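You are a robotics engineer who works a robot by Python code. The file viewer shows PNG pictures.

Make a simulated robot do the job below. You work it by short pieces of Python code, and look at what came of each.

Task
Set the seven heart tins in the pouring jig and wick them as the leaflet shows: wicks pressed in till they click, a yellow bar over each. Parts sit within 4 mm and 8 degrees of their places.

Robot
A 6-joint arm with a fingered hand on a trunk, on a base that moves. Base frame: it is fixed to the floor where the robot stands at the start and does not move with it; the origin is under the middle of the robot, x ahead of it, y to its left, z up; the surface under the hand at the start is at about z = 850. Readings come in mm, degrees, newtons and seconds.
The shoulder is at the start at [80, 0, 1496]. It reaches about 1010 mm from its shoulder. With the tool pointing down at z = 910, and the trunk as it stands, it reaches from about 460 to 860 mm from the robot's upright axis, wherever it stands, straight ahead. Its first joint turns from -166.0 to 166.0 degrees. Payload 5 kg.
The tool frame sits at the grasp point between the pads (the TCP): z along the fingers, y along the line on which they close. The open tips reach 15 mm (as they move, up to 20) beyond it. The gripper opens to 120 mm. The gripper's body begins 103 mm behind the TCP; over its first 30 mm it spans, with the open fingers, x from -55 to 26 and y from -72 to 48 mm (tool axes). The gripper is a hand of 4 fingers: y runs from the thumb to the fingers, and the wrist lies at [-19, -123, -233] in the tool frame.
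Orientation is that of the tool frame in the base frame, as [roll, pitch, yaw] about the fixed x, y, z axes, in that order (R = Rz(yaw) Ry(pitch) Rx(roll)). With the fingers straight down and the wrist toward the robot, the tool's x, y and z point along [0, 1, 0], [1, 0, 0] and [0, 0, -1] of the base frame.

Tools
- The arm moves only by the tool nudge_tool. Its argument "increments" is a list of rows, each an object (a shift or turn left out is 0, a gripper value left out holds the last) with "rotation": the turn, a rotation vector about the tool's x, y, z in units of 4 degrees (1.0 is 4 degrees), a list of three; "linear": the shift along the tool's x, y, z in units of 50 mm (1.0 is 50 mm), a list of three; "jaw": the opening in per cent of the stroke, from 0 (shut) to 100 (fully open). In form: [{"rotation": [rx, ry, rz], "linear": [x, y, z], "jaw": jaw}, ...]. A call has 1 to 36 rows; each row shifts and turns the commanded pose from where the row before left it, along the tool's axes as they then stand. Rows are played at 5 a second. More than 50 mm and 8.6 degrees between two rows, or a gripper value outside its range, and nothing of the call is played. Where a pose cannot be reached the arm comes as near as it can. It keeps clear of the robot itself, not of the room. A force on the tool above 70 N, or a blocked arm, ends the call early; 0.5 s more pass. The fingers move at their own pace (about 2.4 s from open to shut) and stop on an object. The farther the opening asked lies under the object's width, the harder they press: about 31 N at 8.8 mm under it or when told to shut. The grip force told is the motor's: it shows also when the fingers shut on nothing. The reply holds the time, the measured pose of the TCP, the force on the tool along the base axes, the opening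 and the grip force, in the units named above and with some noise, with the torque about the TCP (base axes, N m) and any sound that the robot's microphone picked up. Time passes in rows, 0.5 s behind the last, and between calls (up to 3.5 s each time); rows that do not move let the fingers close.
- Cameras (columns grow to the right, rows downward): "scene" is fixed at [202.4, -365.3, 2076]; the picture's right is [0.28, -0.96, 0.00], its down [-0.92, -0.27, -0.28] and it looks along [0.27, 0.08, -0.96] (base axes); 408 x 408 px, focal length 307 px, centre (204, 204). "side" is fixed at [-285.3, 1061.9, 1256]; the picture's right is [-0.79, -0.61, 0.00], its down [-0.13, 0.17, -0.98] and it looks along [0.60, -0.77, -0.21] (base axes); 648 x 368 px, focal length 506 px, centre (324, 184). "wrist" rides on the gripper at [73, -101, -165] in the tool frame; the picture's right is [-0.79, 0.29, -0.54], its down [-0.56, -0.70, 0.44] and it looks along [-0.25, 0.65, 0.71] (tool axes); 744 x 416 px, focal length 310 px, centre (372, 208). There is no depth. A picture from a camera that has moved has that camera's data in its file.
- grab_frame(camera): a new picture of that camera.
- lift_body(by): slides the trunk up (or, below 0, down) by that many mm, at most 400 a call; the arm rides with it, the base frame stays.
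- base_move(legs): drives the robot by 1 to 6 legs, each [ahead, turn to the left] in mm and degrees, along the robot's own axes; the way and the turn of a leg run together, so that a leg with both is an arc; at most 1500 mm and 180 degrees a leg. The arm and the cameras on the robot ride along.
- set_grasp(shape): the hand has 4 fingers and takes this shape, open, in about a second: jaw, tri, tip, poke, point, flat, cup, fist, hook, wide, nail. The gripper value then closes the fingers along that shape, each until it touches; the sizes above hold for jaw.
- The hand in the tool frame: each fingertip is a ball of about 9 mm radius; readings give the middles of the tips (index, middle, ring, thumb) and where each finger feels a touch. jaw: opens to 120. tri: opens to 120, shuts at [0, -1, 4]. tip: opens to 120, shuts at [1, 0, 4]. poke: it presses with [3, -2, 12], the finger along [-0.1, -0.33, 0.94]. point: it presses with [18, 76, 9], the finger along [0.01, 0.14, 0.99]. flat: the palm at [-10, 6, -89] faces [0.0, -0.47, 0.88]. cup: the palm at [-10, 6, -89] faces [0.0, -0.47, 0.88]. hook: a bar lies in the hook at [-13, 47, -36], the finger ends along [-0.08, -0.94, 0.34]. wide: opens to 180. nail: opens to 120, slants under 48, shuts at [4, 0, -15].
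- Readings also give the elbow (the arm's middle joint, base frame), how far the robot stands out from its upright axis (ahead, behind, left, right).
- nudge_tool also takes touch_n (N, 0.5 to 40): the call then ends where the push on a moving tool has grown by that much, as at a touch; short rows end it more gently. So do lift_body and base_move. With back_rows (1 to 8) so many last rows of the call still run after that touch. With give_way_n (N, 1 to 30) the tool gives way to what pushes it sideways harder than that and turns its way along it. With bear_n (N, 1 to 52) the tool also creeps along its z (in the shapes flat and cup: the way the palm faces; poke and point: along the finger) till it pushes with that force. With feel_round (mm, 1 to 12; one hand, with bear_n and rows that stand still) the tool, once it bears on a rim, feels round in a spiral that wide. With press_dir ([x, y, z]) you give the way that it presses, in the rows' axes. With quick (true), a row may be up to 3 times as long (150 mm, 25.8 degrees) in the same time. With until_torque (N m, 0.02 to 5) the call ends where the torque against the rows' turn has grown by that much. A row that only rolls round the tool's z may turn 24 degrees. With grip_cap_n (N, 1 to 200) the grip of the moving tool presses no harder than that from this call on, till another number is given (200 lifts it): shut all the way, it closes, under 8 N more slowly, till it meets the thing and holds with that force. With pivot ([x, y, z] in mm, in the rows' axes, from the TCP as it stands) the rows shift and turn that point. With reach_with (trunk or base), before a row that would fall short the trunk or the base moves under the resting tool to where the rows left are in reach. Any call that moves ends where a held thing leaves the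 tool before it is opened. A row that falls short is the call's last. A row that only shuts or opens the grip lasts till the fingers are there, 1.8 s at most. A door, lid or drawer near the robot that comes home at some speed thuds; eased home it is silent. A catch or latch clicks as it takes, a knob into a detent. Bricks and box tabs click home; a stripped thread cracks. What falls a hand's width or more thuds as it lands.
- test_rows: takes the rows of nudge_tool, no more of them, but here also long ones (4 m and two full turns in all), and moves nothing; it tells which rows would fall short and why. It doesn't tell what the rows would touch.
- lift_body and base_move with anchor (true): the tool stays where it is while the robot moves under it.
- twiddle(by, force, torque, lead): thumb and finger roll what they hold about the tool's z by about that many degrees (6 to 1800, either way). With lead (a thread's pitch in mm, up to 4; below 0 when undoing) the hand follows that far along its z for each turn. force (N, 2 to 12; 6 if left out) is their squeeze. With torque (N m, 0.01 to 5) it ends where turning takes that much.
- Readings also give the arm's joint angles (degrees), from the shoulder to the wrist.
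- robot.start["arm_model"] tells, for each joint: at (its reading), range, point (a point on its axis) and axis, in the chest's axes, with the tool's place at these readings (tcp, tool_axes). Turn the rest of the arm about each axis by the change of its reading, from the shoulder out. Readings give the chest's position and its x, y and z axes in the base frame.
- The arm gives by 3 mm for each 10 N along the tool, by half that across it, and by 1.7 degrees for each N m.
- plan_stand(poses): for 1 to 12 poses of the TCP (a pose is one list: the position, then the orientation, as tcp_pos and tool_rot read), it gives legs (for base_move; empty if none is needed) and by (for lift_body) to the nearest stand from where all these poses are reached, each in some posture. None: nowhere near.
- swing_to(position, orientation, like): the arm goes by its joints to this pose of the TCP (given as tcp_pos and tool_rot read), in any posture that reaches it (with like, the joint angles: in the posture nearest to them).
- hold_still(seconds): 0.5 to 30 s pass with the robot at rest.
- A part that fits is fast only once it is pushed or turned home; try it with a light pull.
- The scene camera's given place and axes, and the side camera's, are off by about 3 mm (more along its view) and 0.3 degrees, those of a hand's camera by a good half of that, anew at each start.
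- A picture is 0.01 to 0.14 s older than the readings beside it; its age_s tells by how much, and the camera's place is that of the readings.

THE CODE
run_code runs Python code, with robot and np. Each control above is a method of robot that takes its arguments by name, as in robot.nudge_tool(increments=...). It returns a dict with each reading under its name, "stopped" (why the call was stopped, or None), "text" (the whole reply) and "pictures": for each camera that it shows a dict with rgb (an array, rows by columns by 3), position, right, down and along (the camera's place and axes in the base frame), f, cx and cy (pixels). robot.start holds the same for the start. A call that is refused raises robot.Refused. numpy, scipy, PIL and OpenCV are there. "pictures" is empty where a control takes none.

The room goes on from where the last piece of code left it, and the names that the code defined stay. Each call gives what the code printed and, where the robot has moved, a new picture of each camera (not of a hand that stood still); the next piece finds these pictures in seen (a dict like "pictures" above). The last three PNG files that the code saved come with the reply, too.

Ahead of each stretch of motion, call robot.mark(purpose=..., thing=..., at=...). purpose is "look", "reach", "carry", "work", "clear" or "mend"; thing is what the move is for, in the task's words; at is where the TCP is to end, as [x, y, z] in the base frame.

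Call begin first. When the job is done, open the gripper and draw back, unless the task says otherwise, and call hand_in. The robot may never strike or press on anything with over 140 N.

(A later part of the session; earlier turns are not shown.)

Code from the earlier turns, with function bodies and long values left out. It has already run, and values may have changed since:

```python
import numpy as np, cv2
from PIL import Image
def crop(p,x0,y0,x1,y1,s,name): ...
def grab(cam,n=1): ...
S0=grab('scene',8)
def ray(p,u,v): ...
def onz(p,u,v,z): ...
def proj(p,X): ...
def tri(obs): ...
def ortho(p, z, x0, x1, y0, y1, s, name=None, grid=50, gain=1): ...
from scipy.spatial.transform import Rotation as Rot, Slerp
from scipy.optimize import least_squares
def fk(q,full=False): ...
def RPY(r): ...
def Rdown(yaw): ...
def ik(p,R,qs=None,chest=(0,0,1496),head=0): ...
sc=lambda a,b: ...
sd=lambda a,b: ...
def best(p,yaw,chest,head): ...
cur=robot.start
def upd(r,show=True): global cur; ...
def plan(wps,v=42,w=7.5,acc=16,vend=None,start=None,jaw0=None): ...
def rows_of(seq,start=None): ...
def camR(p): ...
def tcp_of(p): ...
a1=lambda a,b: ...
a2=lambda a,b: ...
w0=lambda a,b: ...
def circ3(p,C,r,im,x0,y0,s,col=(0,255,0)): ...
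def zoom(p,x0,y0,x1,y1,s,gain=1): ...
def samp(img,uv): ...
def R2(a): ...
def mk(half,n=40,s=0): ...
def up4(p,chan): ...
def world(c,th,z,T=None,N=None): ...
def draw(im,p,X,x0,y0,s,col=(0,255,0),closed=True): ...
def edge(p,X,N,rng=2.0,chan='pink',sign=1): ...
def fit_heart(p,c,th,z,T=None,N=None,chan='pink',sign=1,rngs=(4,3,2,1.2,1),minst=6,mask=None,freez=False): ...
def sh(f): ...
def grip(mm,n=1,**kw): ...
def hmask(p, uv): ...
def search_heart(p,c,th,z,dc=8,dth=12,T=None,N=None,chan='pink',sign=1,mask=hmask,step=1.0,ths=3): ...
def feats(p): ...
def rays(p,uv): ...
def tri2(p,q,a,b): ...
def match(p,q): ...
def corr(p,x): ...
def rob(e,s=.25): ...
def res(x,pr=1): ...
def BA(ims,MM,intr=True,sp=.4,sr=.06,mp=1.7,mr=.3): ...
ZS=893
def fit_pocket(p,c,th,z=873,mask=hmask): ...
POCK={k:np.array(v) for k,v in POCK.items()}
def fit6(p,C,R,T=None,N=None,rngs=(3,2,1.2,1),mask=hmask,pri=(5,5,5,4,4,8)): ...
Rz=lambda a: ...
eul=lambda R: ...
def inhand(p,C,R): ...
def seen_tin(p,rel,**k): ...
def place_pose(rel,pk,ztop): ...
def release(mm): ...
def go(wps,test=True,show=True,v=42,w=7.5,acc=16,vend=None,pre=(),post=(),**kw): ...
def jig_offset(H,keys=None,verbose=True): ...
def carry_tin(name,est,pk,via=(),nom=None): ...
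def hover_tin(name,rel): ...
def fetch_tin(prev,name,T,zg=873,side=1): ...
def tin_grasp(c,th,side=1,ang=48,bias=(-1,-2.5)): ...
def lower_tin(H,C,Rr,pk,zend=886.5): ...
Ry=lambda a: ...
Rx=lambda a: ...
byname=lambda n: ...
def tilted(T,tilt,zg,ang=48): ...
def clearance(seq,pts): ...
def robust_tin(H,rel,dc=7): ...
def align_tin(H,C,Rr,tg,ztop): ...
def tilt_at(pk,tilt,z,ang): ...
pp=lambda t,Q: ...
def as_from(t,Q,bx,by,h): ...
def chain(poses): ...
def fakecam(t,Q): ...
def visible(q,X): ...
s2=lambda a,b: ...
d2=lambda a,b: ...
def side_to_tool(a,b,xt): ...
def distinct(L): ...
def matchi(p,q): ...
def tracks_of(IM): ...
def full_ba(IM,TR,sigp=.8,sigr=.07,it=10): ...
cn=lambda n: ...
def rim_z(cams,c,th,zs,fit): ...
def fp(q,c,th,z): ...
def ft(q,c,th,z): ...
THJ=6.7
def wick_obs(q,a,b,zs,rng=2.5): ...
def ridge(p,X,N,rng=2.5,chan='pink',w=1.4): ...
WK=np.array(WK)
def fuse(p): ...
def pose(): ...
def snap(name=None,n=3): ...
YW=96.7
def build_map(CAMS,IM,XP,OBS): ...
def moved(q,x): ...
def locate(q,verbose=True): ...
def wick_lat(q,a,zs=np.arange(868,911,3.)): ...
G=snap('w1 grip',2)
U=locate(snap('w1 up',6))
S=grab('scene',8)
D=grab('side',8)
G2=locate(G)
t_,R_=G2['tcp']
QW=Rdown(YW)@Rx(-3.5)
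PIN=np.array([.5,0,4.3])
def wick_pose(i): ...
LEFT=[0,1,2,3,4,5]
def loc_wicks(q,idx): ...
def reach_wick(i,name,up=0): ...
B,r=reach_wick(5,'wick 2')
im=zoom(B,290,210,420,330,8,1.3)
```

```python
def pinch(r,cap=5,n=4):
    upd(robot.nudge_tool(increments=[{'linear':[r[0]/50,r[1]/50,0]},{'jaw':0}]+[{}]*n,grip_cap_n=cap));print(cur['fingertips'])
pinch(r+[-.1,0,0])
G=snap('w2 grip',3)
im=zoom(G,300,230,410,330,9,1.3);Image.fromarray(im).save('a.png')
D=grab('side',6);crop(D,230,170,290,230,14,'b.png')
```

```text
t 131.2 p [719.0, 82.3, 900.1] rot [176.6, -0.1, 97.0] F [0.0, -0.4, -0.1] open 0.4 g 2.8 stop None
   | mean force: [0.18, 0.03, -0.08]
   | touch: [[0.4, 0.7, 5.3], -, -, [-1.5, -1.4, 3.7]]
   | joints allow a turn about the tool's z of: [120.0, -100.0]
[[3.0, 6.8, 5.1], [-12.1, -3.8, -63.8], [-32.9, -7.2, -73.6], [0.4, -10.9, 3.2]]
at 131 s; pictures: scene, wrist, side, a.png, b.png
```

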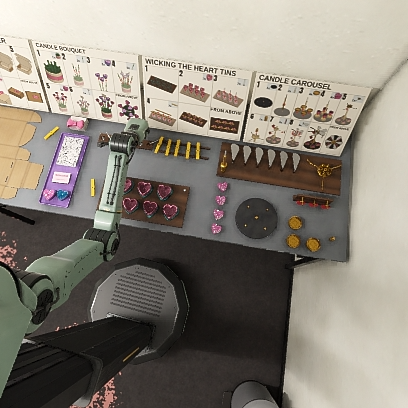

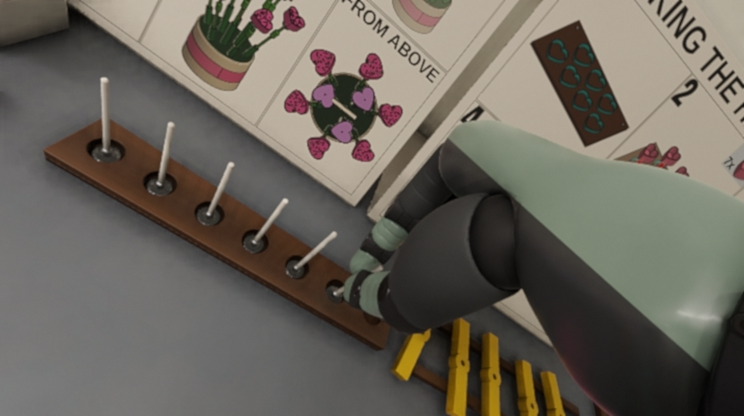

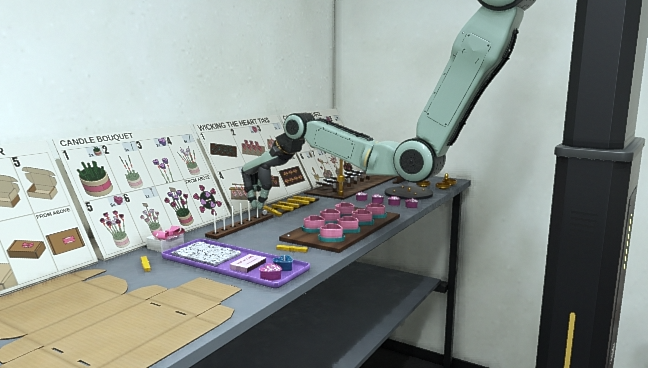

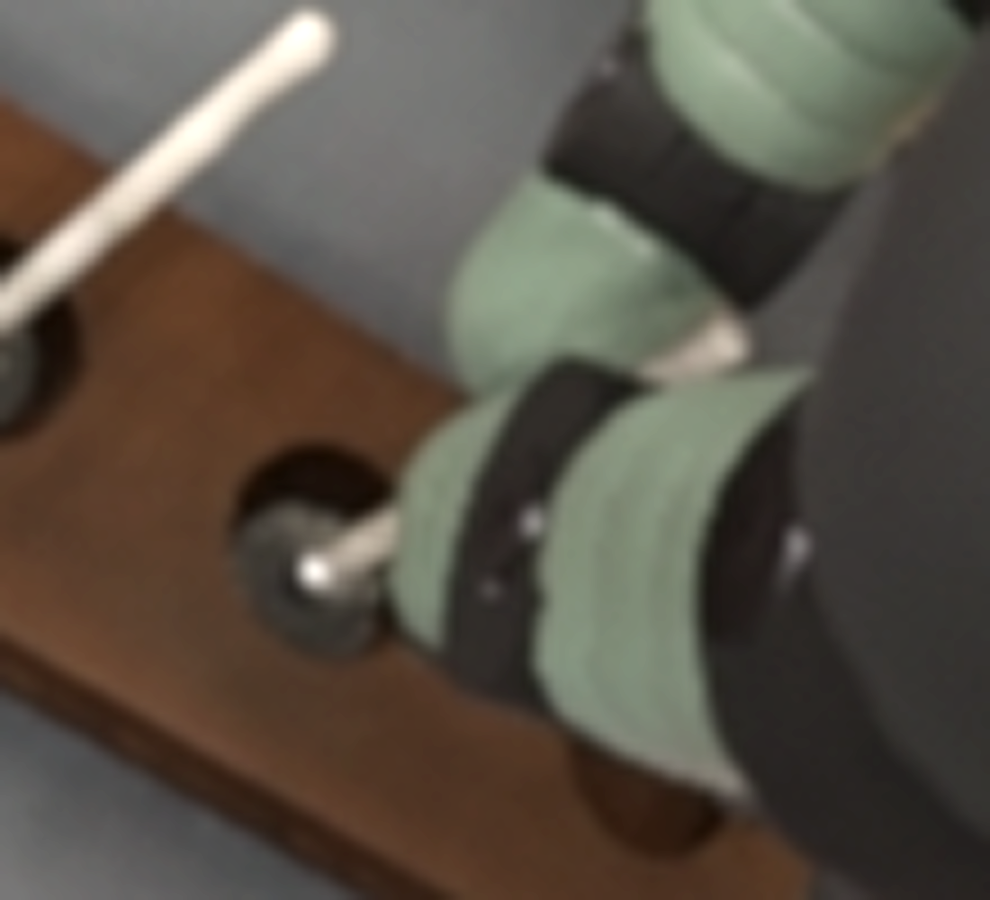

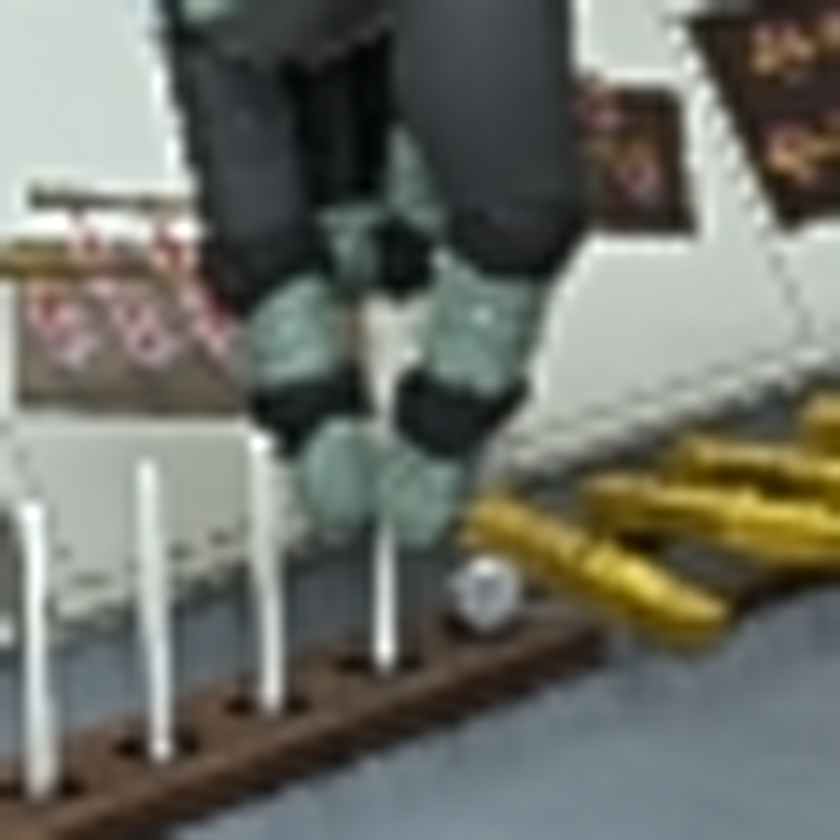

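```python
upd(robot.hold_still(seconds=0.5));print(cur['fingertips'])
G3=snap('w2 grip b',3)
Image.fromarray(np.hstack([zoom(G,315,250,395,315,10,1.3),zoom(G3,315,250,395,315,10,1.3)])).save('a.png')
Gl=loc_wicks(G3,[0,1,2,3,4]);t_,R_=Gl['tcp'];print(R_.T@(np.r_[WK[5],897]-t_))
```

```text
t 131.7 p [719.0, 82.3, 900.0] rot [176.6, -0.1, 97.0] F [0.0, 0.4, 0.8] open 0.4 g 2.7 stop None
   | mean force: [0.32, -0.04, 0.05]
   | touch: [[-0.3, 0.4, 4.6], -, -, [-0.7, -2.2, 3.9]]
[[3.0, 6.8, 5.1], [-12.1, -3.8, -63.8], [-32.9, -7.2, -73.6], [0.4, -10.9, 3.2]]
   wick loc [-0.59 -0.04] res [-0.02  0.07  0.01 -0.01 -0.05]
[1.10951818 0.62726522 3.70516335]
at 132 s; pictures: scene, wrist, side, a.png
```

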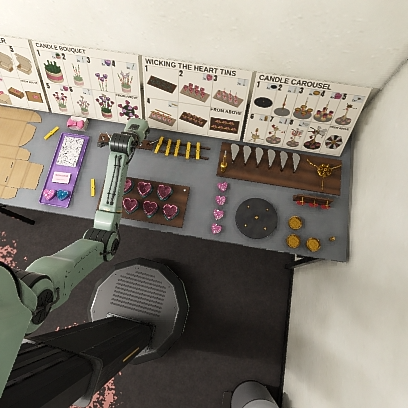

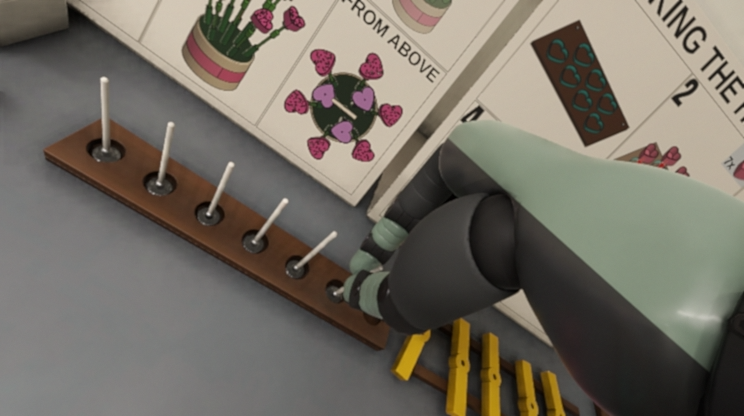

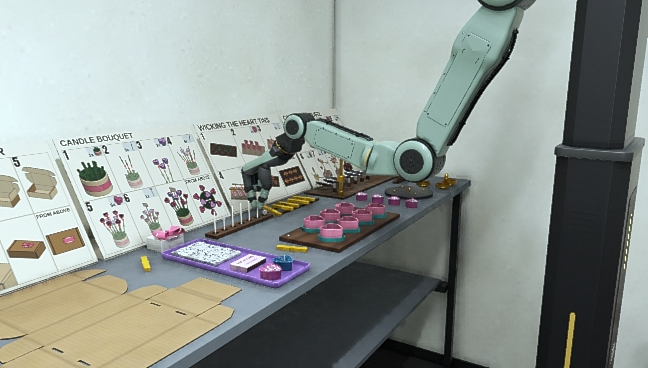

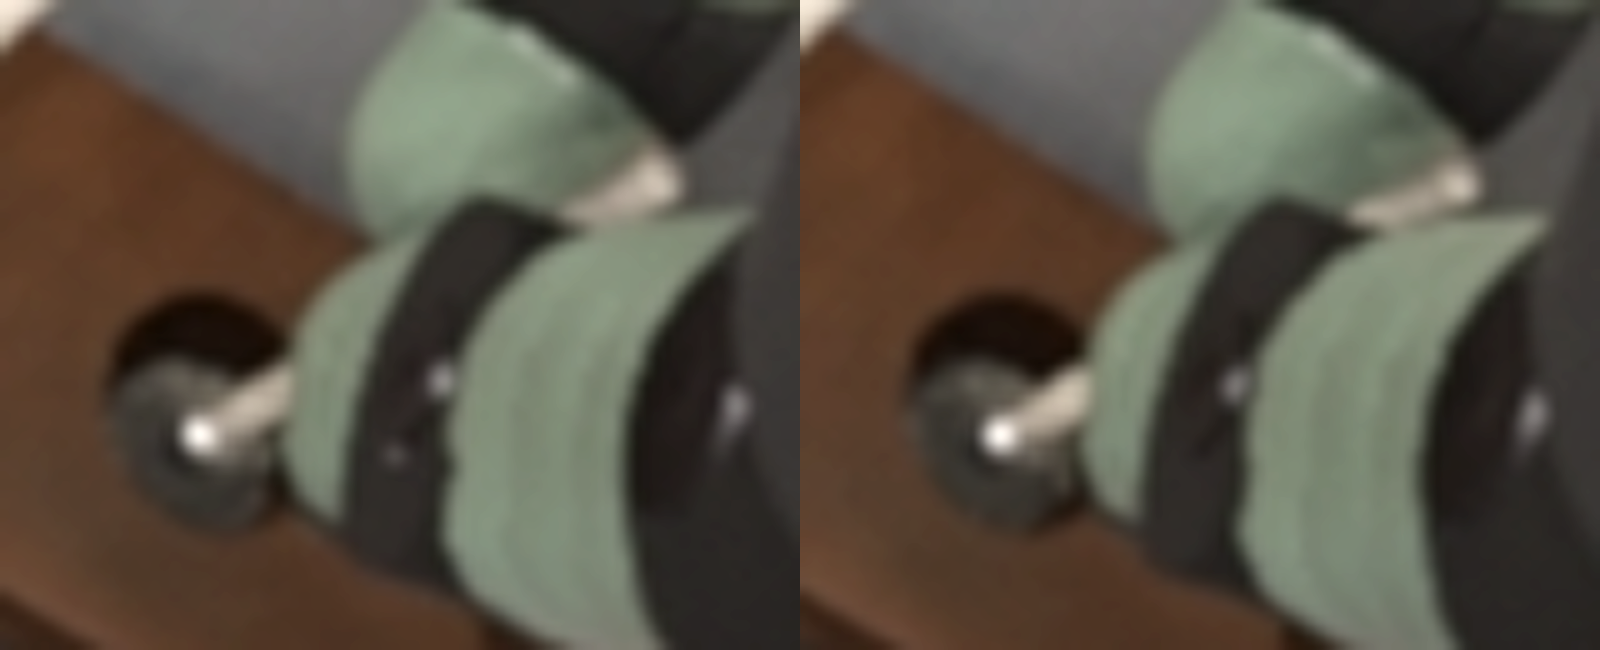

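```python
def totool(q,X): t,R=q['tcp'];return R.T@(X-t)
print(totool(Gl,onz(Gl,334.8,293.6,860.5)),totool(Gl,onz(Gl,380.5,268,916)),onz(Gl,334.8,293.6,860.5)-np.r_[WK[5],0],onz(Gl,380.5,268,916)-np.r_[WK[5],0])
print('before',onz(B,290+378/8,210+655/8,860.5)-np.r_[WK[5],0],onz(B,290+735/8,210+440/8,916)-np.r_[WK[5],0])
p,R=pose()
robot.mark(purpose='carry',thing='wick 2',at=[*POCK['F4'],911])
go([(p+[0,0,46],R,0)],v=16,acc=6)
U=snap('w2 up',3);print(cur['fingertips'])
Image.fromarray(np.hstack([zoom(G3,315,250,395,315,10,1.3),zoom(U,315,250,395,315,10,1.3)])).save('a.png')
D=grab('side',6);crop(D,230,160,290,220,14,'b.png')
```

```text
[ 0.86119998 -3.49262948 40.02357204] [ -0.7569128   -0.08455792 -15.37693019] [ -1.91638574  -0.37345611 860.5       ] [ -1.60087623  -2.13395079 916.        ]
before [ -0.04436051   0.13757941 860.5       ] [  0.59371017  -0.55562266 916.        ]
t 133.3 p [719.0, 81.9, 946.7] rot [176.6, -0.1, 97.0] F [0.5, -0.4, -0.4] open 0.4 g 2.9 stop None
   | touch: [[0.2, -0.6, 4.6], -, -, [-1.9, -2.0, 4.5]]
   | joints allow a turn about the tool's z of: [130.0, -110.0]
   rows 6 err [0.3 0.2 0.3]
[[3.0, 6.8, 5.1], [-12.1, -3.8, -63.8], [-32.9, -7.2, -73.6], [0.4, -10.9, 3.2]]
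at 133 s; pictures: scene, wrist, side, a.png, b.png
```

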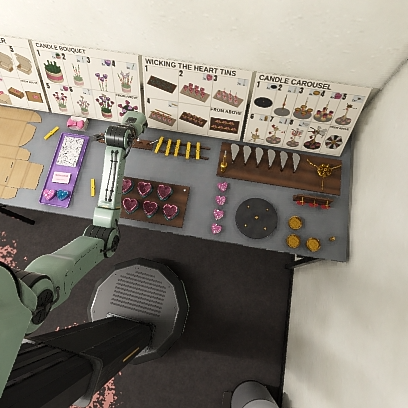

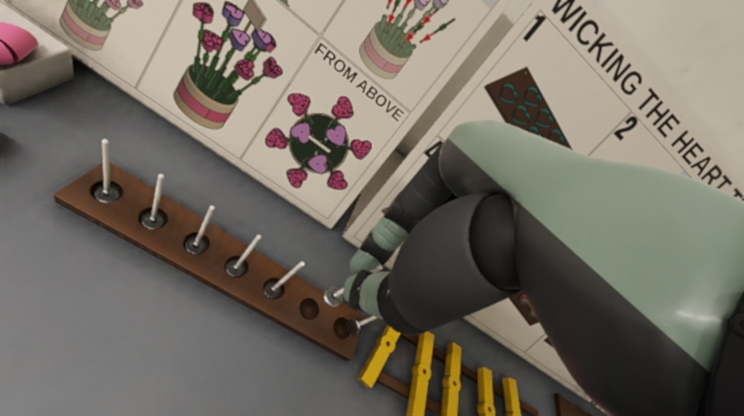

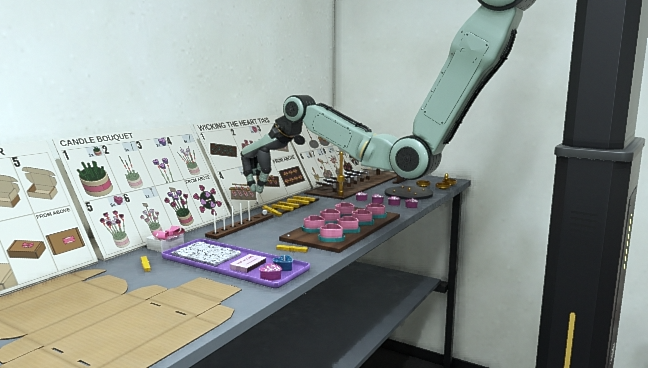

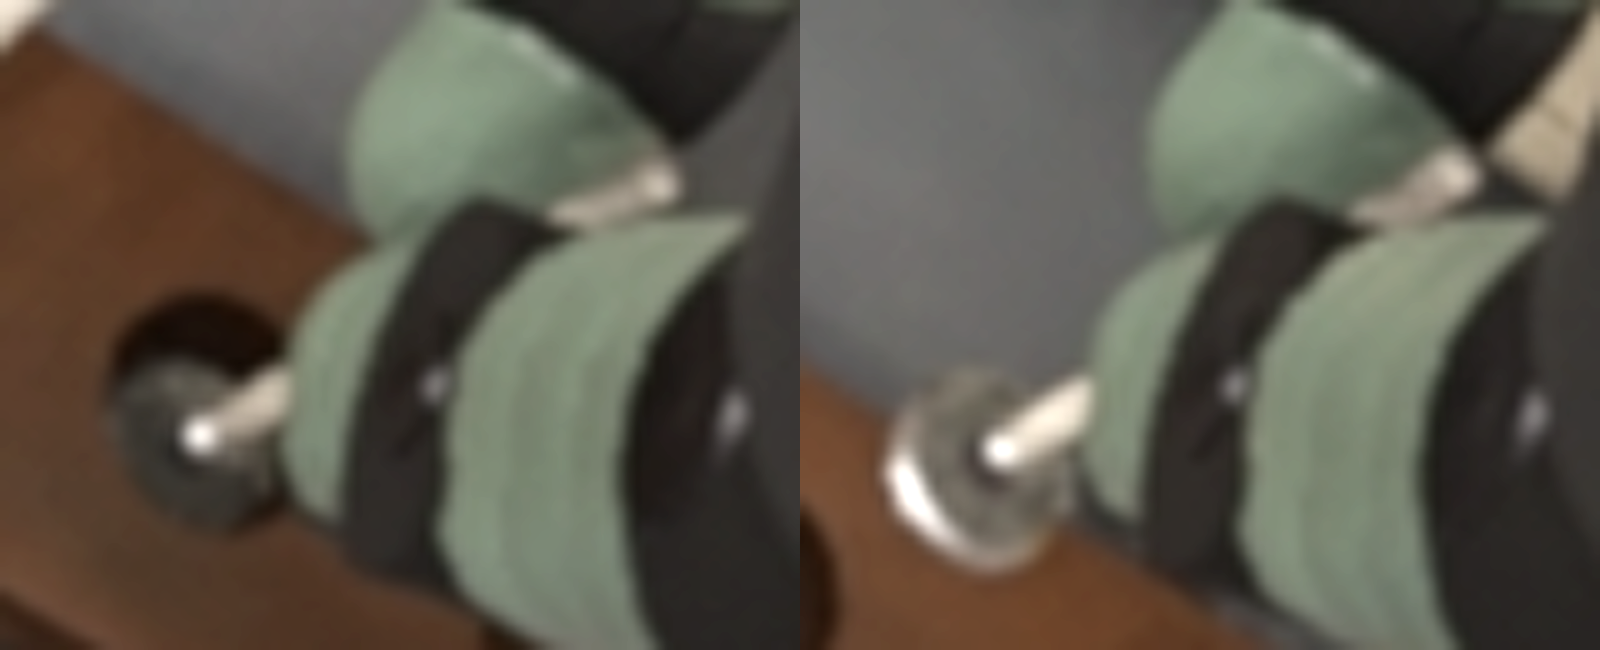

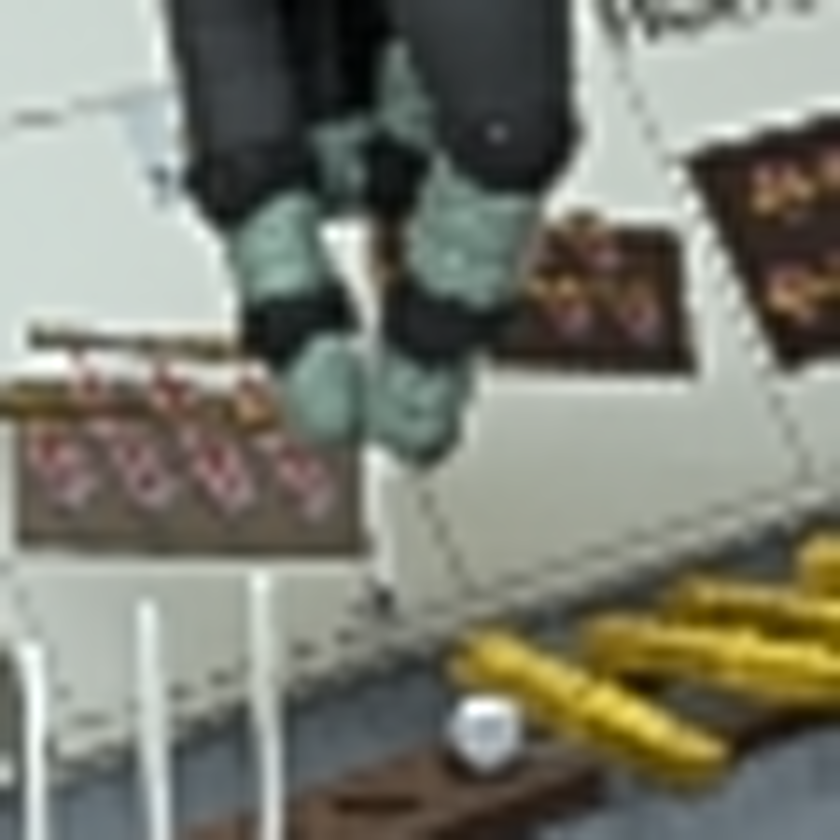

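```python
def collar(q,guess,win=6):
    u0,v0=proj(q,q['tcp'][0]+q['tcp'][1]@guess)
    f=q['f32'].min(-1);U=cv2.resize(f,None,fx=4,fy=4,interpolation=cv2.INTER_CUBIC)
    U=cv2.GaussianBlur(U,(0,0),2)-cv2.GaussianBlur(U,(0,0),7)
    x0,y0=int((u0-win)*4),int((v0-win)*4);W=U[y0:y0+8*win,x0:x0+8*win];j=np.unravel_index(W.argmax(),W.shape)
    u,v=(x0+j[1]+.5)/4,(y0+j[0]+.5)/4
    t,R=q['tcp'];d=R.T@ray(q,u,v);o=R.T@(q['position']-t);L=o+d*(guess[2]-o[2])/d[2]
    return L,(u,v),W.max()
L0,uv,s=collar(G3,np.array([.8,-3.5,40.0]),3);print(L0,uv,s)
L,uv,s=collar(U,L0,4);print(L,uv,s)
PW=np.array([-.4,-1.0,4.3])
def wick_place(L,c,zc):
    # pose that puts the collar at (c,zc) with the stem upright
    d=QW@(L-PW);d/=np.linalg.norm(d);ax=np.cross(d,[0,0,-1.]);Q=Rot.from_rotvec(ax).as_matrix()@QW
    return np.r_[c,zc]-Q@L,Q
ZC=870.0   # collar height when seated (estimate)
t,Q=wick_place(L,POCK['F4']+[.5,-.3],ZC+9);print(t,eul(Q))
p,R=pose()
go([(p+[-30,-20,6],R,20),(t+[0,0,34],Q,18),(t,Q,0)],v=38,acc=10,vend=5)
H=snap('w2 hover',4);L,uv,s=collar(H,L,4);print(L,uv,s)
f=fit_heart(H,POCK['F4'],THJ,ZS,mask=hmask);print(sh(f));Cw=H['tcp'][0]+H['tcp'][1]@L;print(Cw,Cw[:2]-f['c'])
def show_seat(H,f,Cw,name='a.png'):
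    im=zoom(H,285,235,405,345,9,1.5);im2=im.copy();tt=np.linspace(0,2*np.pi,50)
    draw(im2,H,world(f['c'],f['th'],ZS)[0],285,235,9)
    for r_ in (8.5,11): draw(im2,H,np.c_[f['c'][0]+r_*np.cos(tt),f['c'][1]+r_*np.sin(tt),0*tt+867],285,235,9,(255,255,0))
    draw(im2,H,np.c_[Cw[0]+7*np.cos(tt),Cw[1]+7*np.sin(tt),0*tt+Cw[2]-3],285,235,9,(0,255,255))
    Image.fromarray(np.hstack([im[:,100:900],im2[:,100:900]])).save(name)
show_seat(H,f,Cw)
```

```text
[ 0.80828401 -3.49041157 40.        ] (np.float64(334.875), np.float64(293.625)) 69.8957
[ 0.07519841 -4.40599618 40.        ] (np.float64(335.125), np.float64(295.125)) 65.971886
[ 459.03008465 -137.97689429  919.23510691] [174.6   0.8  96.7]
t 136.9 p [457.6, -136.2, 917.5] rot [174.6, 0.7, 96.7] F [0.1, -0.4, 0.4] open 0.4 g 3.0 stop None
   | touch: [[-0.7, -0.6, 5.1], -, -, [-0.1, -1.4, 3.7]]
   | joints allow a turn about the tool's z of: [110.0, -60.0]
   rows 16 err [-0.6  0.6 -2.3]
[-2.06148521 -6.17866242 40.        ] (np.float64(336.625), np.float64(298.875)) 62.42208
c [ 456.52 -138.56] th 7.51 z 893.0 n 43 rms 0.18
[ 456.38065768 -140.12941855  876.51608512] [-0.13516738 -1.57020377]
at 137 s; pictures: scene, wrist, side, a.png
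```

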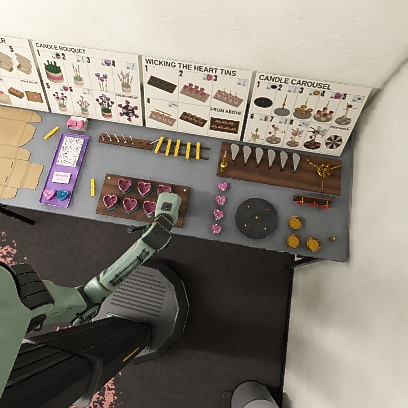

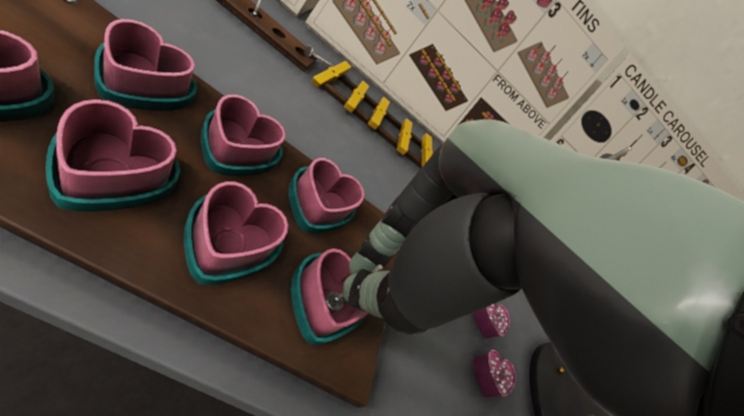

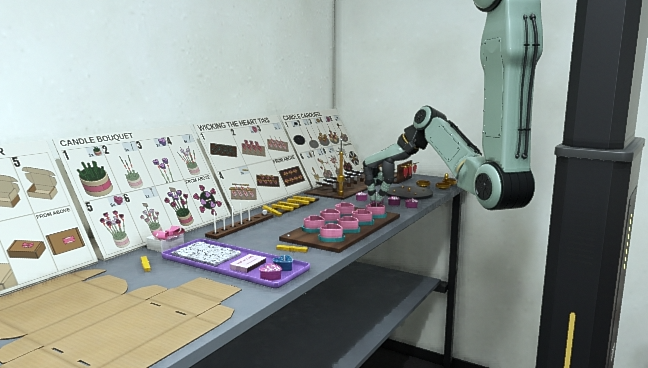

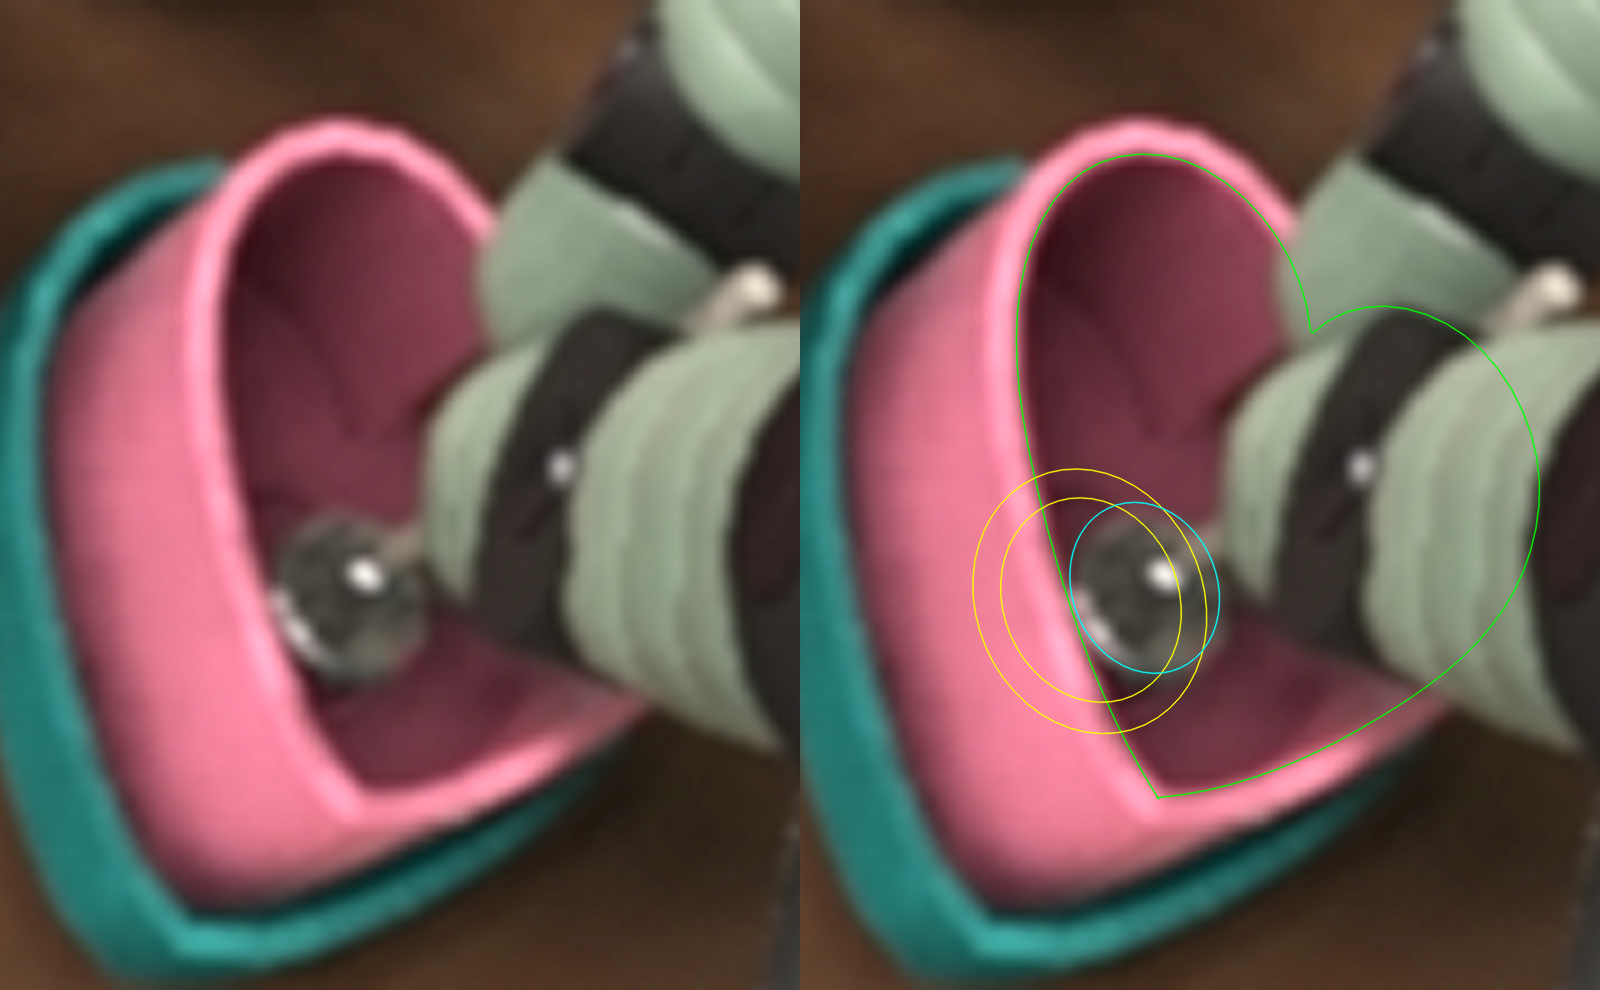

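```python
def up4(p,chan):
    key='up_'+chan
    if key not in p:
        f=p.get('f32',p['rgb'].astype(np.float32))
        g={'pink':lambda:f[...,0]*.5+f[...,1]*.25+f[...,2]*.25,'teal':lambda:f[...,1]*.6+f[...,2]*.4-f[...,0]*.5,'lum':lambda:f.mean(-1),'yel':lambda:(f[...,0]+f[...,1])/2-f[...,2],
           'red':lambda:f[...,0]-f[...,1],'dark':lambda:-f.mean(-1)}[chan]()
        p[key]=cv2.resize(g.astype(np.float32),None,fx=4,fy=4,interpolation=cv2.INTER_CUBIC)
    return p[key]
def fit_tab(H,Cw,dz=3.3,r=7.1,free=False):
    a=np.radians(np.arange(0,360,8));c=Cw[:2].copy();z=Cw[2]-dz
    for rng in (2.5,1.5,1):
        N=np.c_[np.cos(a),np.sin(a),0*a];X=np.r_[c,z]+r*N;o,st,uv=edge(H,X,N,rng,'red');v=(X-H['position'])[:,:2];v/=np.linalg.norm(v,axis=1)[:,None]
        ok=(st>4)&(uv[:,0]<342.5)&((N[:,:2]*v).sum(1)>-.45)
        J=np.c_[N[:,:2],np.ones(len(a))];s=least_squares(lambda x:np.r_[(J@x-o)[ok],x[2]*(.3 if free else 30)],np.zeros(3),loss='cauchy',f_scale=.3);c+=s.x[:2];r+=s.x[2]
    return np.r_[c,z],r,ok.sum(),np.median(np.abs(s.fun)),uv[ok]
tb=fit_tab(H,Cw,free=True);print(tb[:4],tb[0][:2]-f['c']);tb=fit_tab(H,Cw);print(tb[:4],tb[0][:2]-f['c'])
Lt=totool(H,tb[0]);print(Lt)
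p,R=H['tcp'];d=R@(Lt-PW);d/=np.linalg.norm(d);print('lean',np.degrees(d[:2]))
Q=Rot.from_rotvec(np.cross(d,[0,0,-1.])*.8).as_matrix()@R
t=np.r_[f['c'],tb[0][2]]-Q@Lt
go([(t+[0,0,-1],Q,1),(t+[0,0,-10],Q,0)],v=3,w=2.5,acc=3,touch_n=2)
H2=snap('w2 down',4);L2,uv,s=collar(H2,L,4);f2=fit_heart(H2,f['c'],f['th'],ZS,mask=hmask);Cw2=H2['tcp'][0]+H2['tcp'][1]@L2;tb2=fit_tab(H2,Cw2);print(L2,Cw2,tb2[:4],tb2[0][:2]-f2['c']);show_seat(H2,f2,tb2[0]+[0,0,3])
```

```text
(array([ 455.66535843, -140.86493107,  873.21608512]), np.float64(6.947329342842488), np.int64(21), np.float64(0.16395725325217936)) [-0.85046662 -2.30571629]
(array([ 455.73356452, -141.03282104,  873.21608512]), np.float64(7.0974182412327895), np.int64(21), np.float64(0.1882731245260767)) [-0.78226054 -2.47360626]
[-2.84421942 -7.23864629 43.2231393 ]
lean [-3.11151332 -4.61429878]
t 138.6 p [457.9, -137.4, 912.7] rot [171.4, -2.7, 96.6] F [-0.5, -0.3, -0.7] open 0.4 g 3.0 stop stopped in row 6: the force on the tool changed by as much as was asked; the commanded pose now lies on the row's line, as far along as the tool got
   | touch: [[-0.7, 0.0, 4.2], -, -, [-0.8, -2.1, 4.9]]
   | joints allow a turn about the tool's z of: [30.0, -60.0]
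   | heard: snap
   | stopped in row 6: the force on the tool changed by as much as was asked; the commanded pose now lies on the row's line, as far along as the tool got
   rows 6 err [0.8 0.4 4.9]
[-1.58432259 -6.91582811 40.        ] [ 457.16164871 -136.98192551  871.38367545] (array([ 456.5771071 , -137.89666656,  868.08367545]), np.float64(7.09672847162636), np.int64(17), np.float64(0.23890901241330686)) [-1.29872862  0.31401844]
at 139 s; pictures: scene, wrist, side, a.png
```

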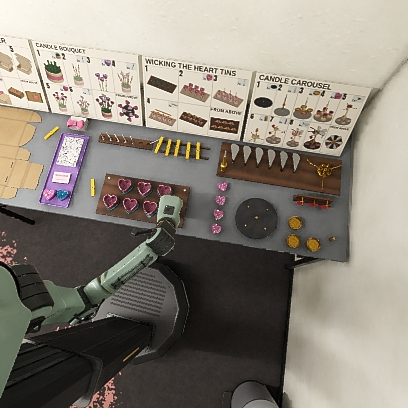

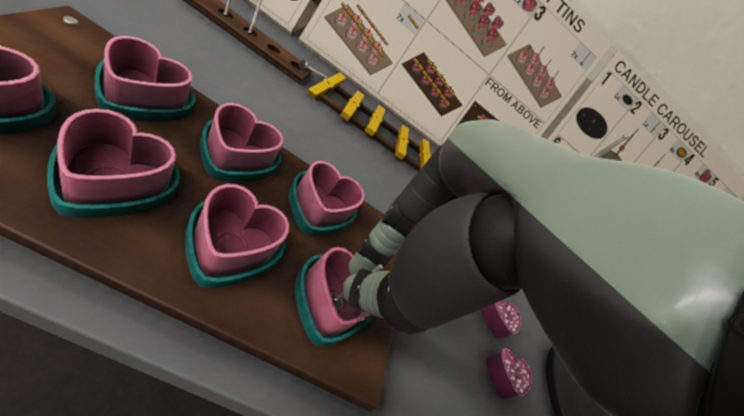

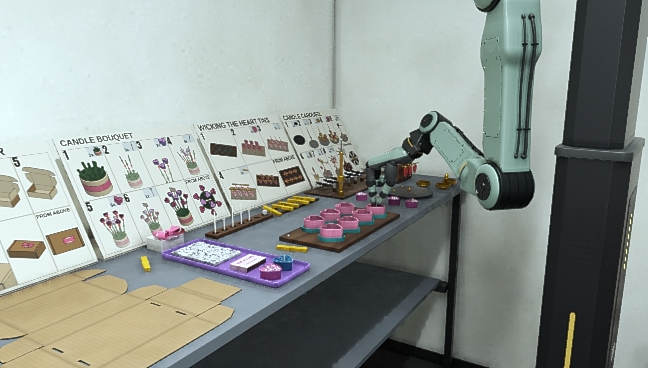

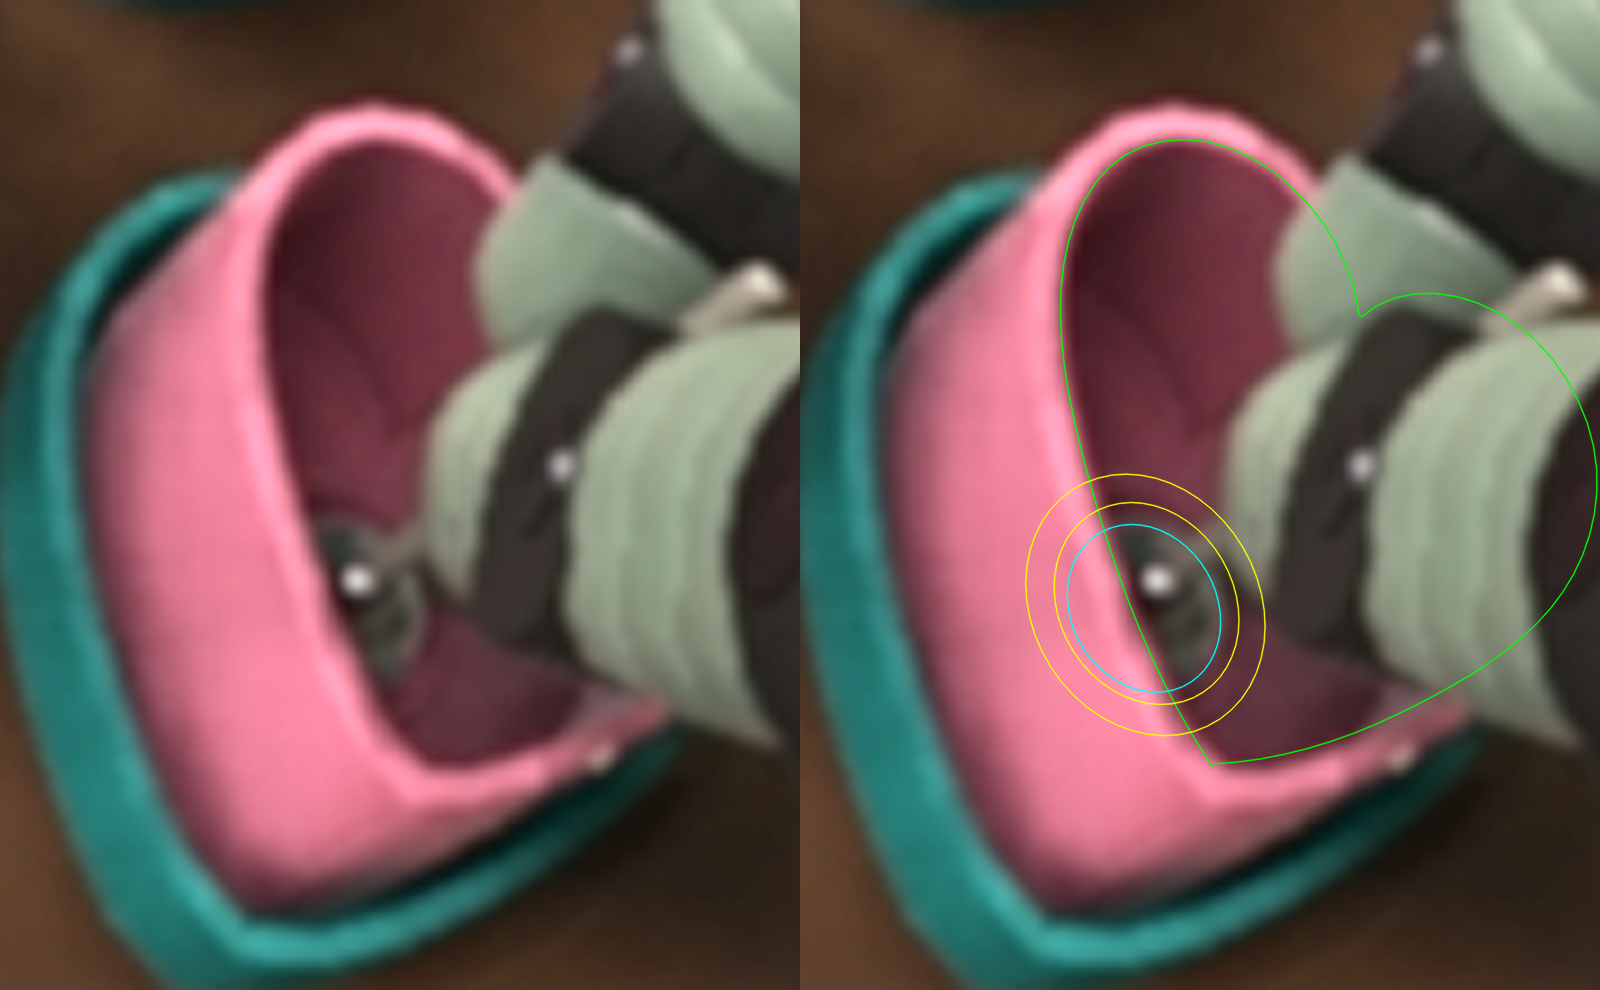

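```python
robot.mark(purpose='work',thing='wick 2',at=(pose()[0]+[0,0,3]).tolist())
p,R=pose();go([(p+[0,0,3.5],R,0)],v=3,acc=3)
H3=snap('w2 pull',4)
Image.fromarray(np.hstack([zoom(H2,285,235,385,350,8,1.5),zoom(H3,285,235,385,350,8,1.5)])).save('a.png')
def tin_shift(Ha,Hb,k):
    # shift of the held tin and of its pocket in the picture, in px
    out=[]
    for box in ((312,244,345,272),(292,275,306,320)):
        x0,y0,x1,y1=box;A=up4(Ha,'lum')[y0*4:y1*4,x0*4:x1*4];Bm=up4(Hb,'lum')[y0*4-32:y1*4+32,x0*4-32:x1*4+32]
        r=cv2.matchTemplate(Bm,A,cv2.TM_CCOEFF_NORMED);j=np.unravel_index(r.argmax(),r.shape);out.append(((j[1]-32)/4,(j[0]-32)/4,round(float(r.max()),2)))
    return out
print(tin_shift(H2,H3,'F4'),collar(H3,L2,4))
```

```text
t 139.4 p [457.8, -139.2, 914.9] rot [171.4, -2.6, 96.8] F [0.4, -0.5, 0.2] open 0.4 g 3.1 stop None
   | touch: [[-1.3, -0.1, 5.2], -, -, [-1.1, -2.0, 4.0]]
   | joints allow a turn about the tool's z of: [30.0, -60.0]
   rows 3 err [-0.8 -1.4 -0.5]
[(np.float64(0.5), np.float64(-0.25), 0.98), (np.float64(-1.5), np.float64(0.5), 0.97)] (array([-1.65912264, -6.8306286 , 40.        ]), (np.float64(335.875), np.float64(299.125)), np.float32(49.51887))
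at 139 s; pictures: scene, wrist, side, a.png
```

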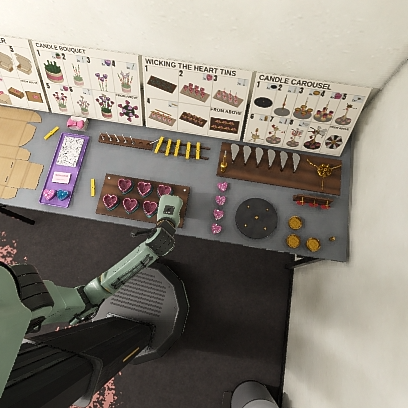

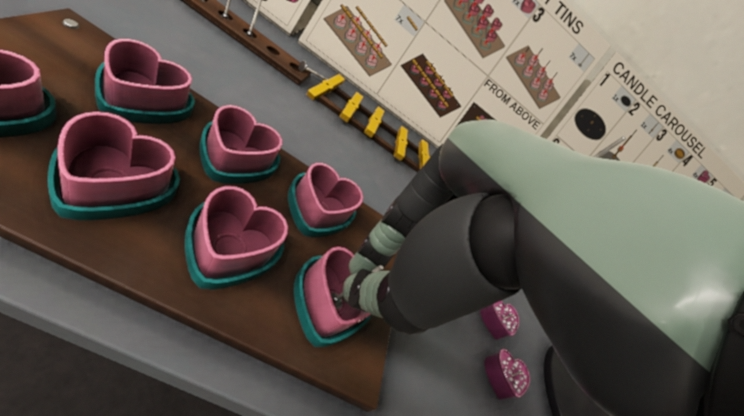

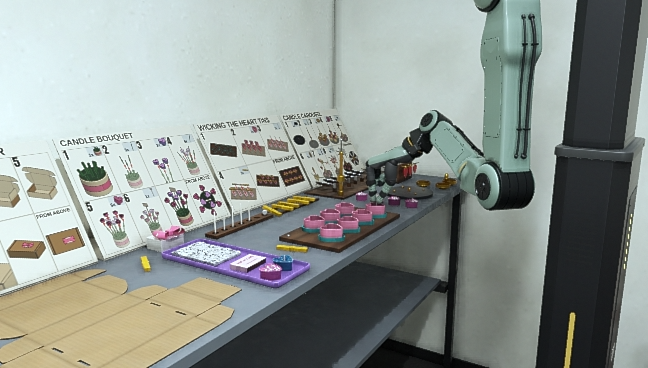

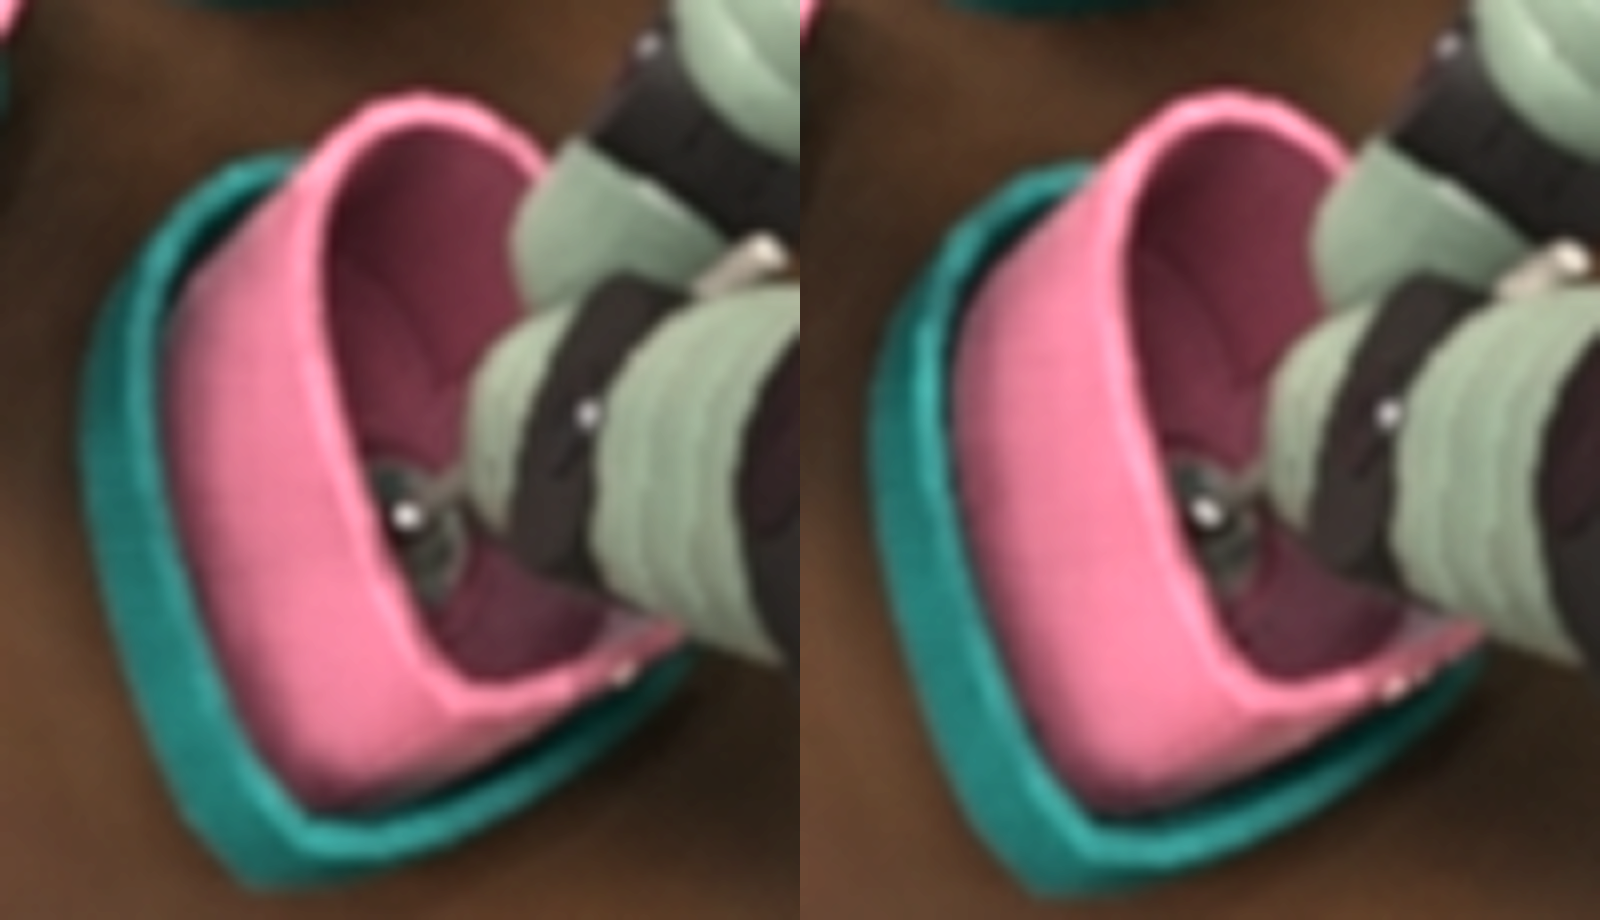

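```python
QW=Rdown(YW)@Rx(-7)
PIN=np.array([1.8,-1.0,4.3])
def let_go(name,down):
    p,R=pose();robot.mark(purpose='clear',thing=name,at=(p+[0,0,35]).tolist())
    go([(p-[0,0,down],R,0)],v=4,acc=6,post=[{'jaw':18/1.2}],show=False)
def reach_wick(i,name,up=0):
    t=wick_pose(i);p,R=pose()
    robot.mark(purpose='reach',thing=name,at=t.tolist())
    go(([(p+[0,0,up],R,14)] if up else [])+[(t+[0,0,52],QW,18,18),(t,QW,0,18)],v=42,vend=6)
    B=loc_wicks(snap(name+' pre'),LEFT);t_,R_=B['tcp'];r=R_.T@(np.r_[WK[i],897]-t_)-PIN;print('   offset',r.round(2))
    return B,r
def pinch(r,cap=5,n=3):
    upd(robot.nudge_tool(increments=[{'linear':[r[0]/50,r[1]/50,0]},{'jaw':0}]+[{}]*n,grip_cap_n=cap));print(cur['fingertips'])
LEFT=[0,1,2,3,4]
let_go('wick 2',3.2);print(cur['opening'])
B,r=reach_wick(4,'wick 3',50)
assert np.abs(r[:2]).max()<3.5
pinch(r)
G=snap('w3 grip',3);Gl=loc_wicks(G,LEFT[:-1]);print(totool(Gl,np.r_[WK[4],897]))
Lg=totool(Gl,np.r_[WK[4],860.5]);L,uv,s=collar(G,Lg,4);print(Lg,L,s)
crop(G,300,230,410,330,8,'a.png')
```

```text
17.5
t 144.9 p [714.3, 117.2, 902.5] rot [173.1, 0.0, 96.8] F [-0.1, -0.3, 0.7] open 16.7 g 0.0 stop None
   | joints allow a turn about the tool's z of: [120.0, -110.0]
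   rows 16 err [-1.   2.2  0.6]
   wick loc [ 0.24 -1.08] res [-0.08 -0.   -0.    0.11 -0.12]
   offset [-1.22  0.52  0.65]
t 146.7 p [715.4, 114.2, 901.4] rot [173.1, 0.1, 96.8] F [0.1, 0.4, -0.4] open 0.1 g 5.3 stop None
   | mean force: [0.04, -0.15, 0.34]
   | touch: [[2.1, 0.7, 5.3], -, -, [1.8, -3.2, 4.3]]
   | joints allow a turn about the tool's z of: [120.0, -110.0]
[[3.0, 7.1, 4.9], [-11.0, -4.9, -65.1], [-33.2, -8.7, -74.2], [0.0, -10.4, 4.0]]
   wick loc [0.32 0.02] res [-0.03 -0.    0.01  0.02]
[ 2.64139147 -1.1603752   4.48446693]
[ 2.63522417 -5.52139765 40.7230023 ] [ 3.08156466 -7.0818199  40.7230023 ] 70.88712
at 147 s; pictures: scene, wrist, side, a.png
```

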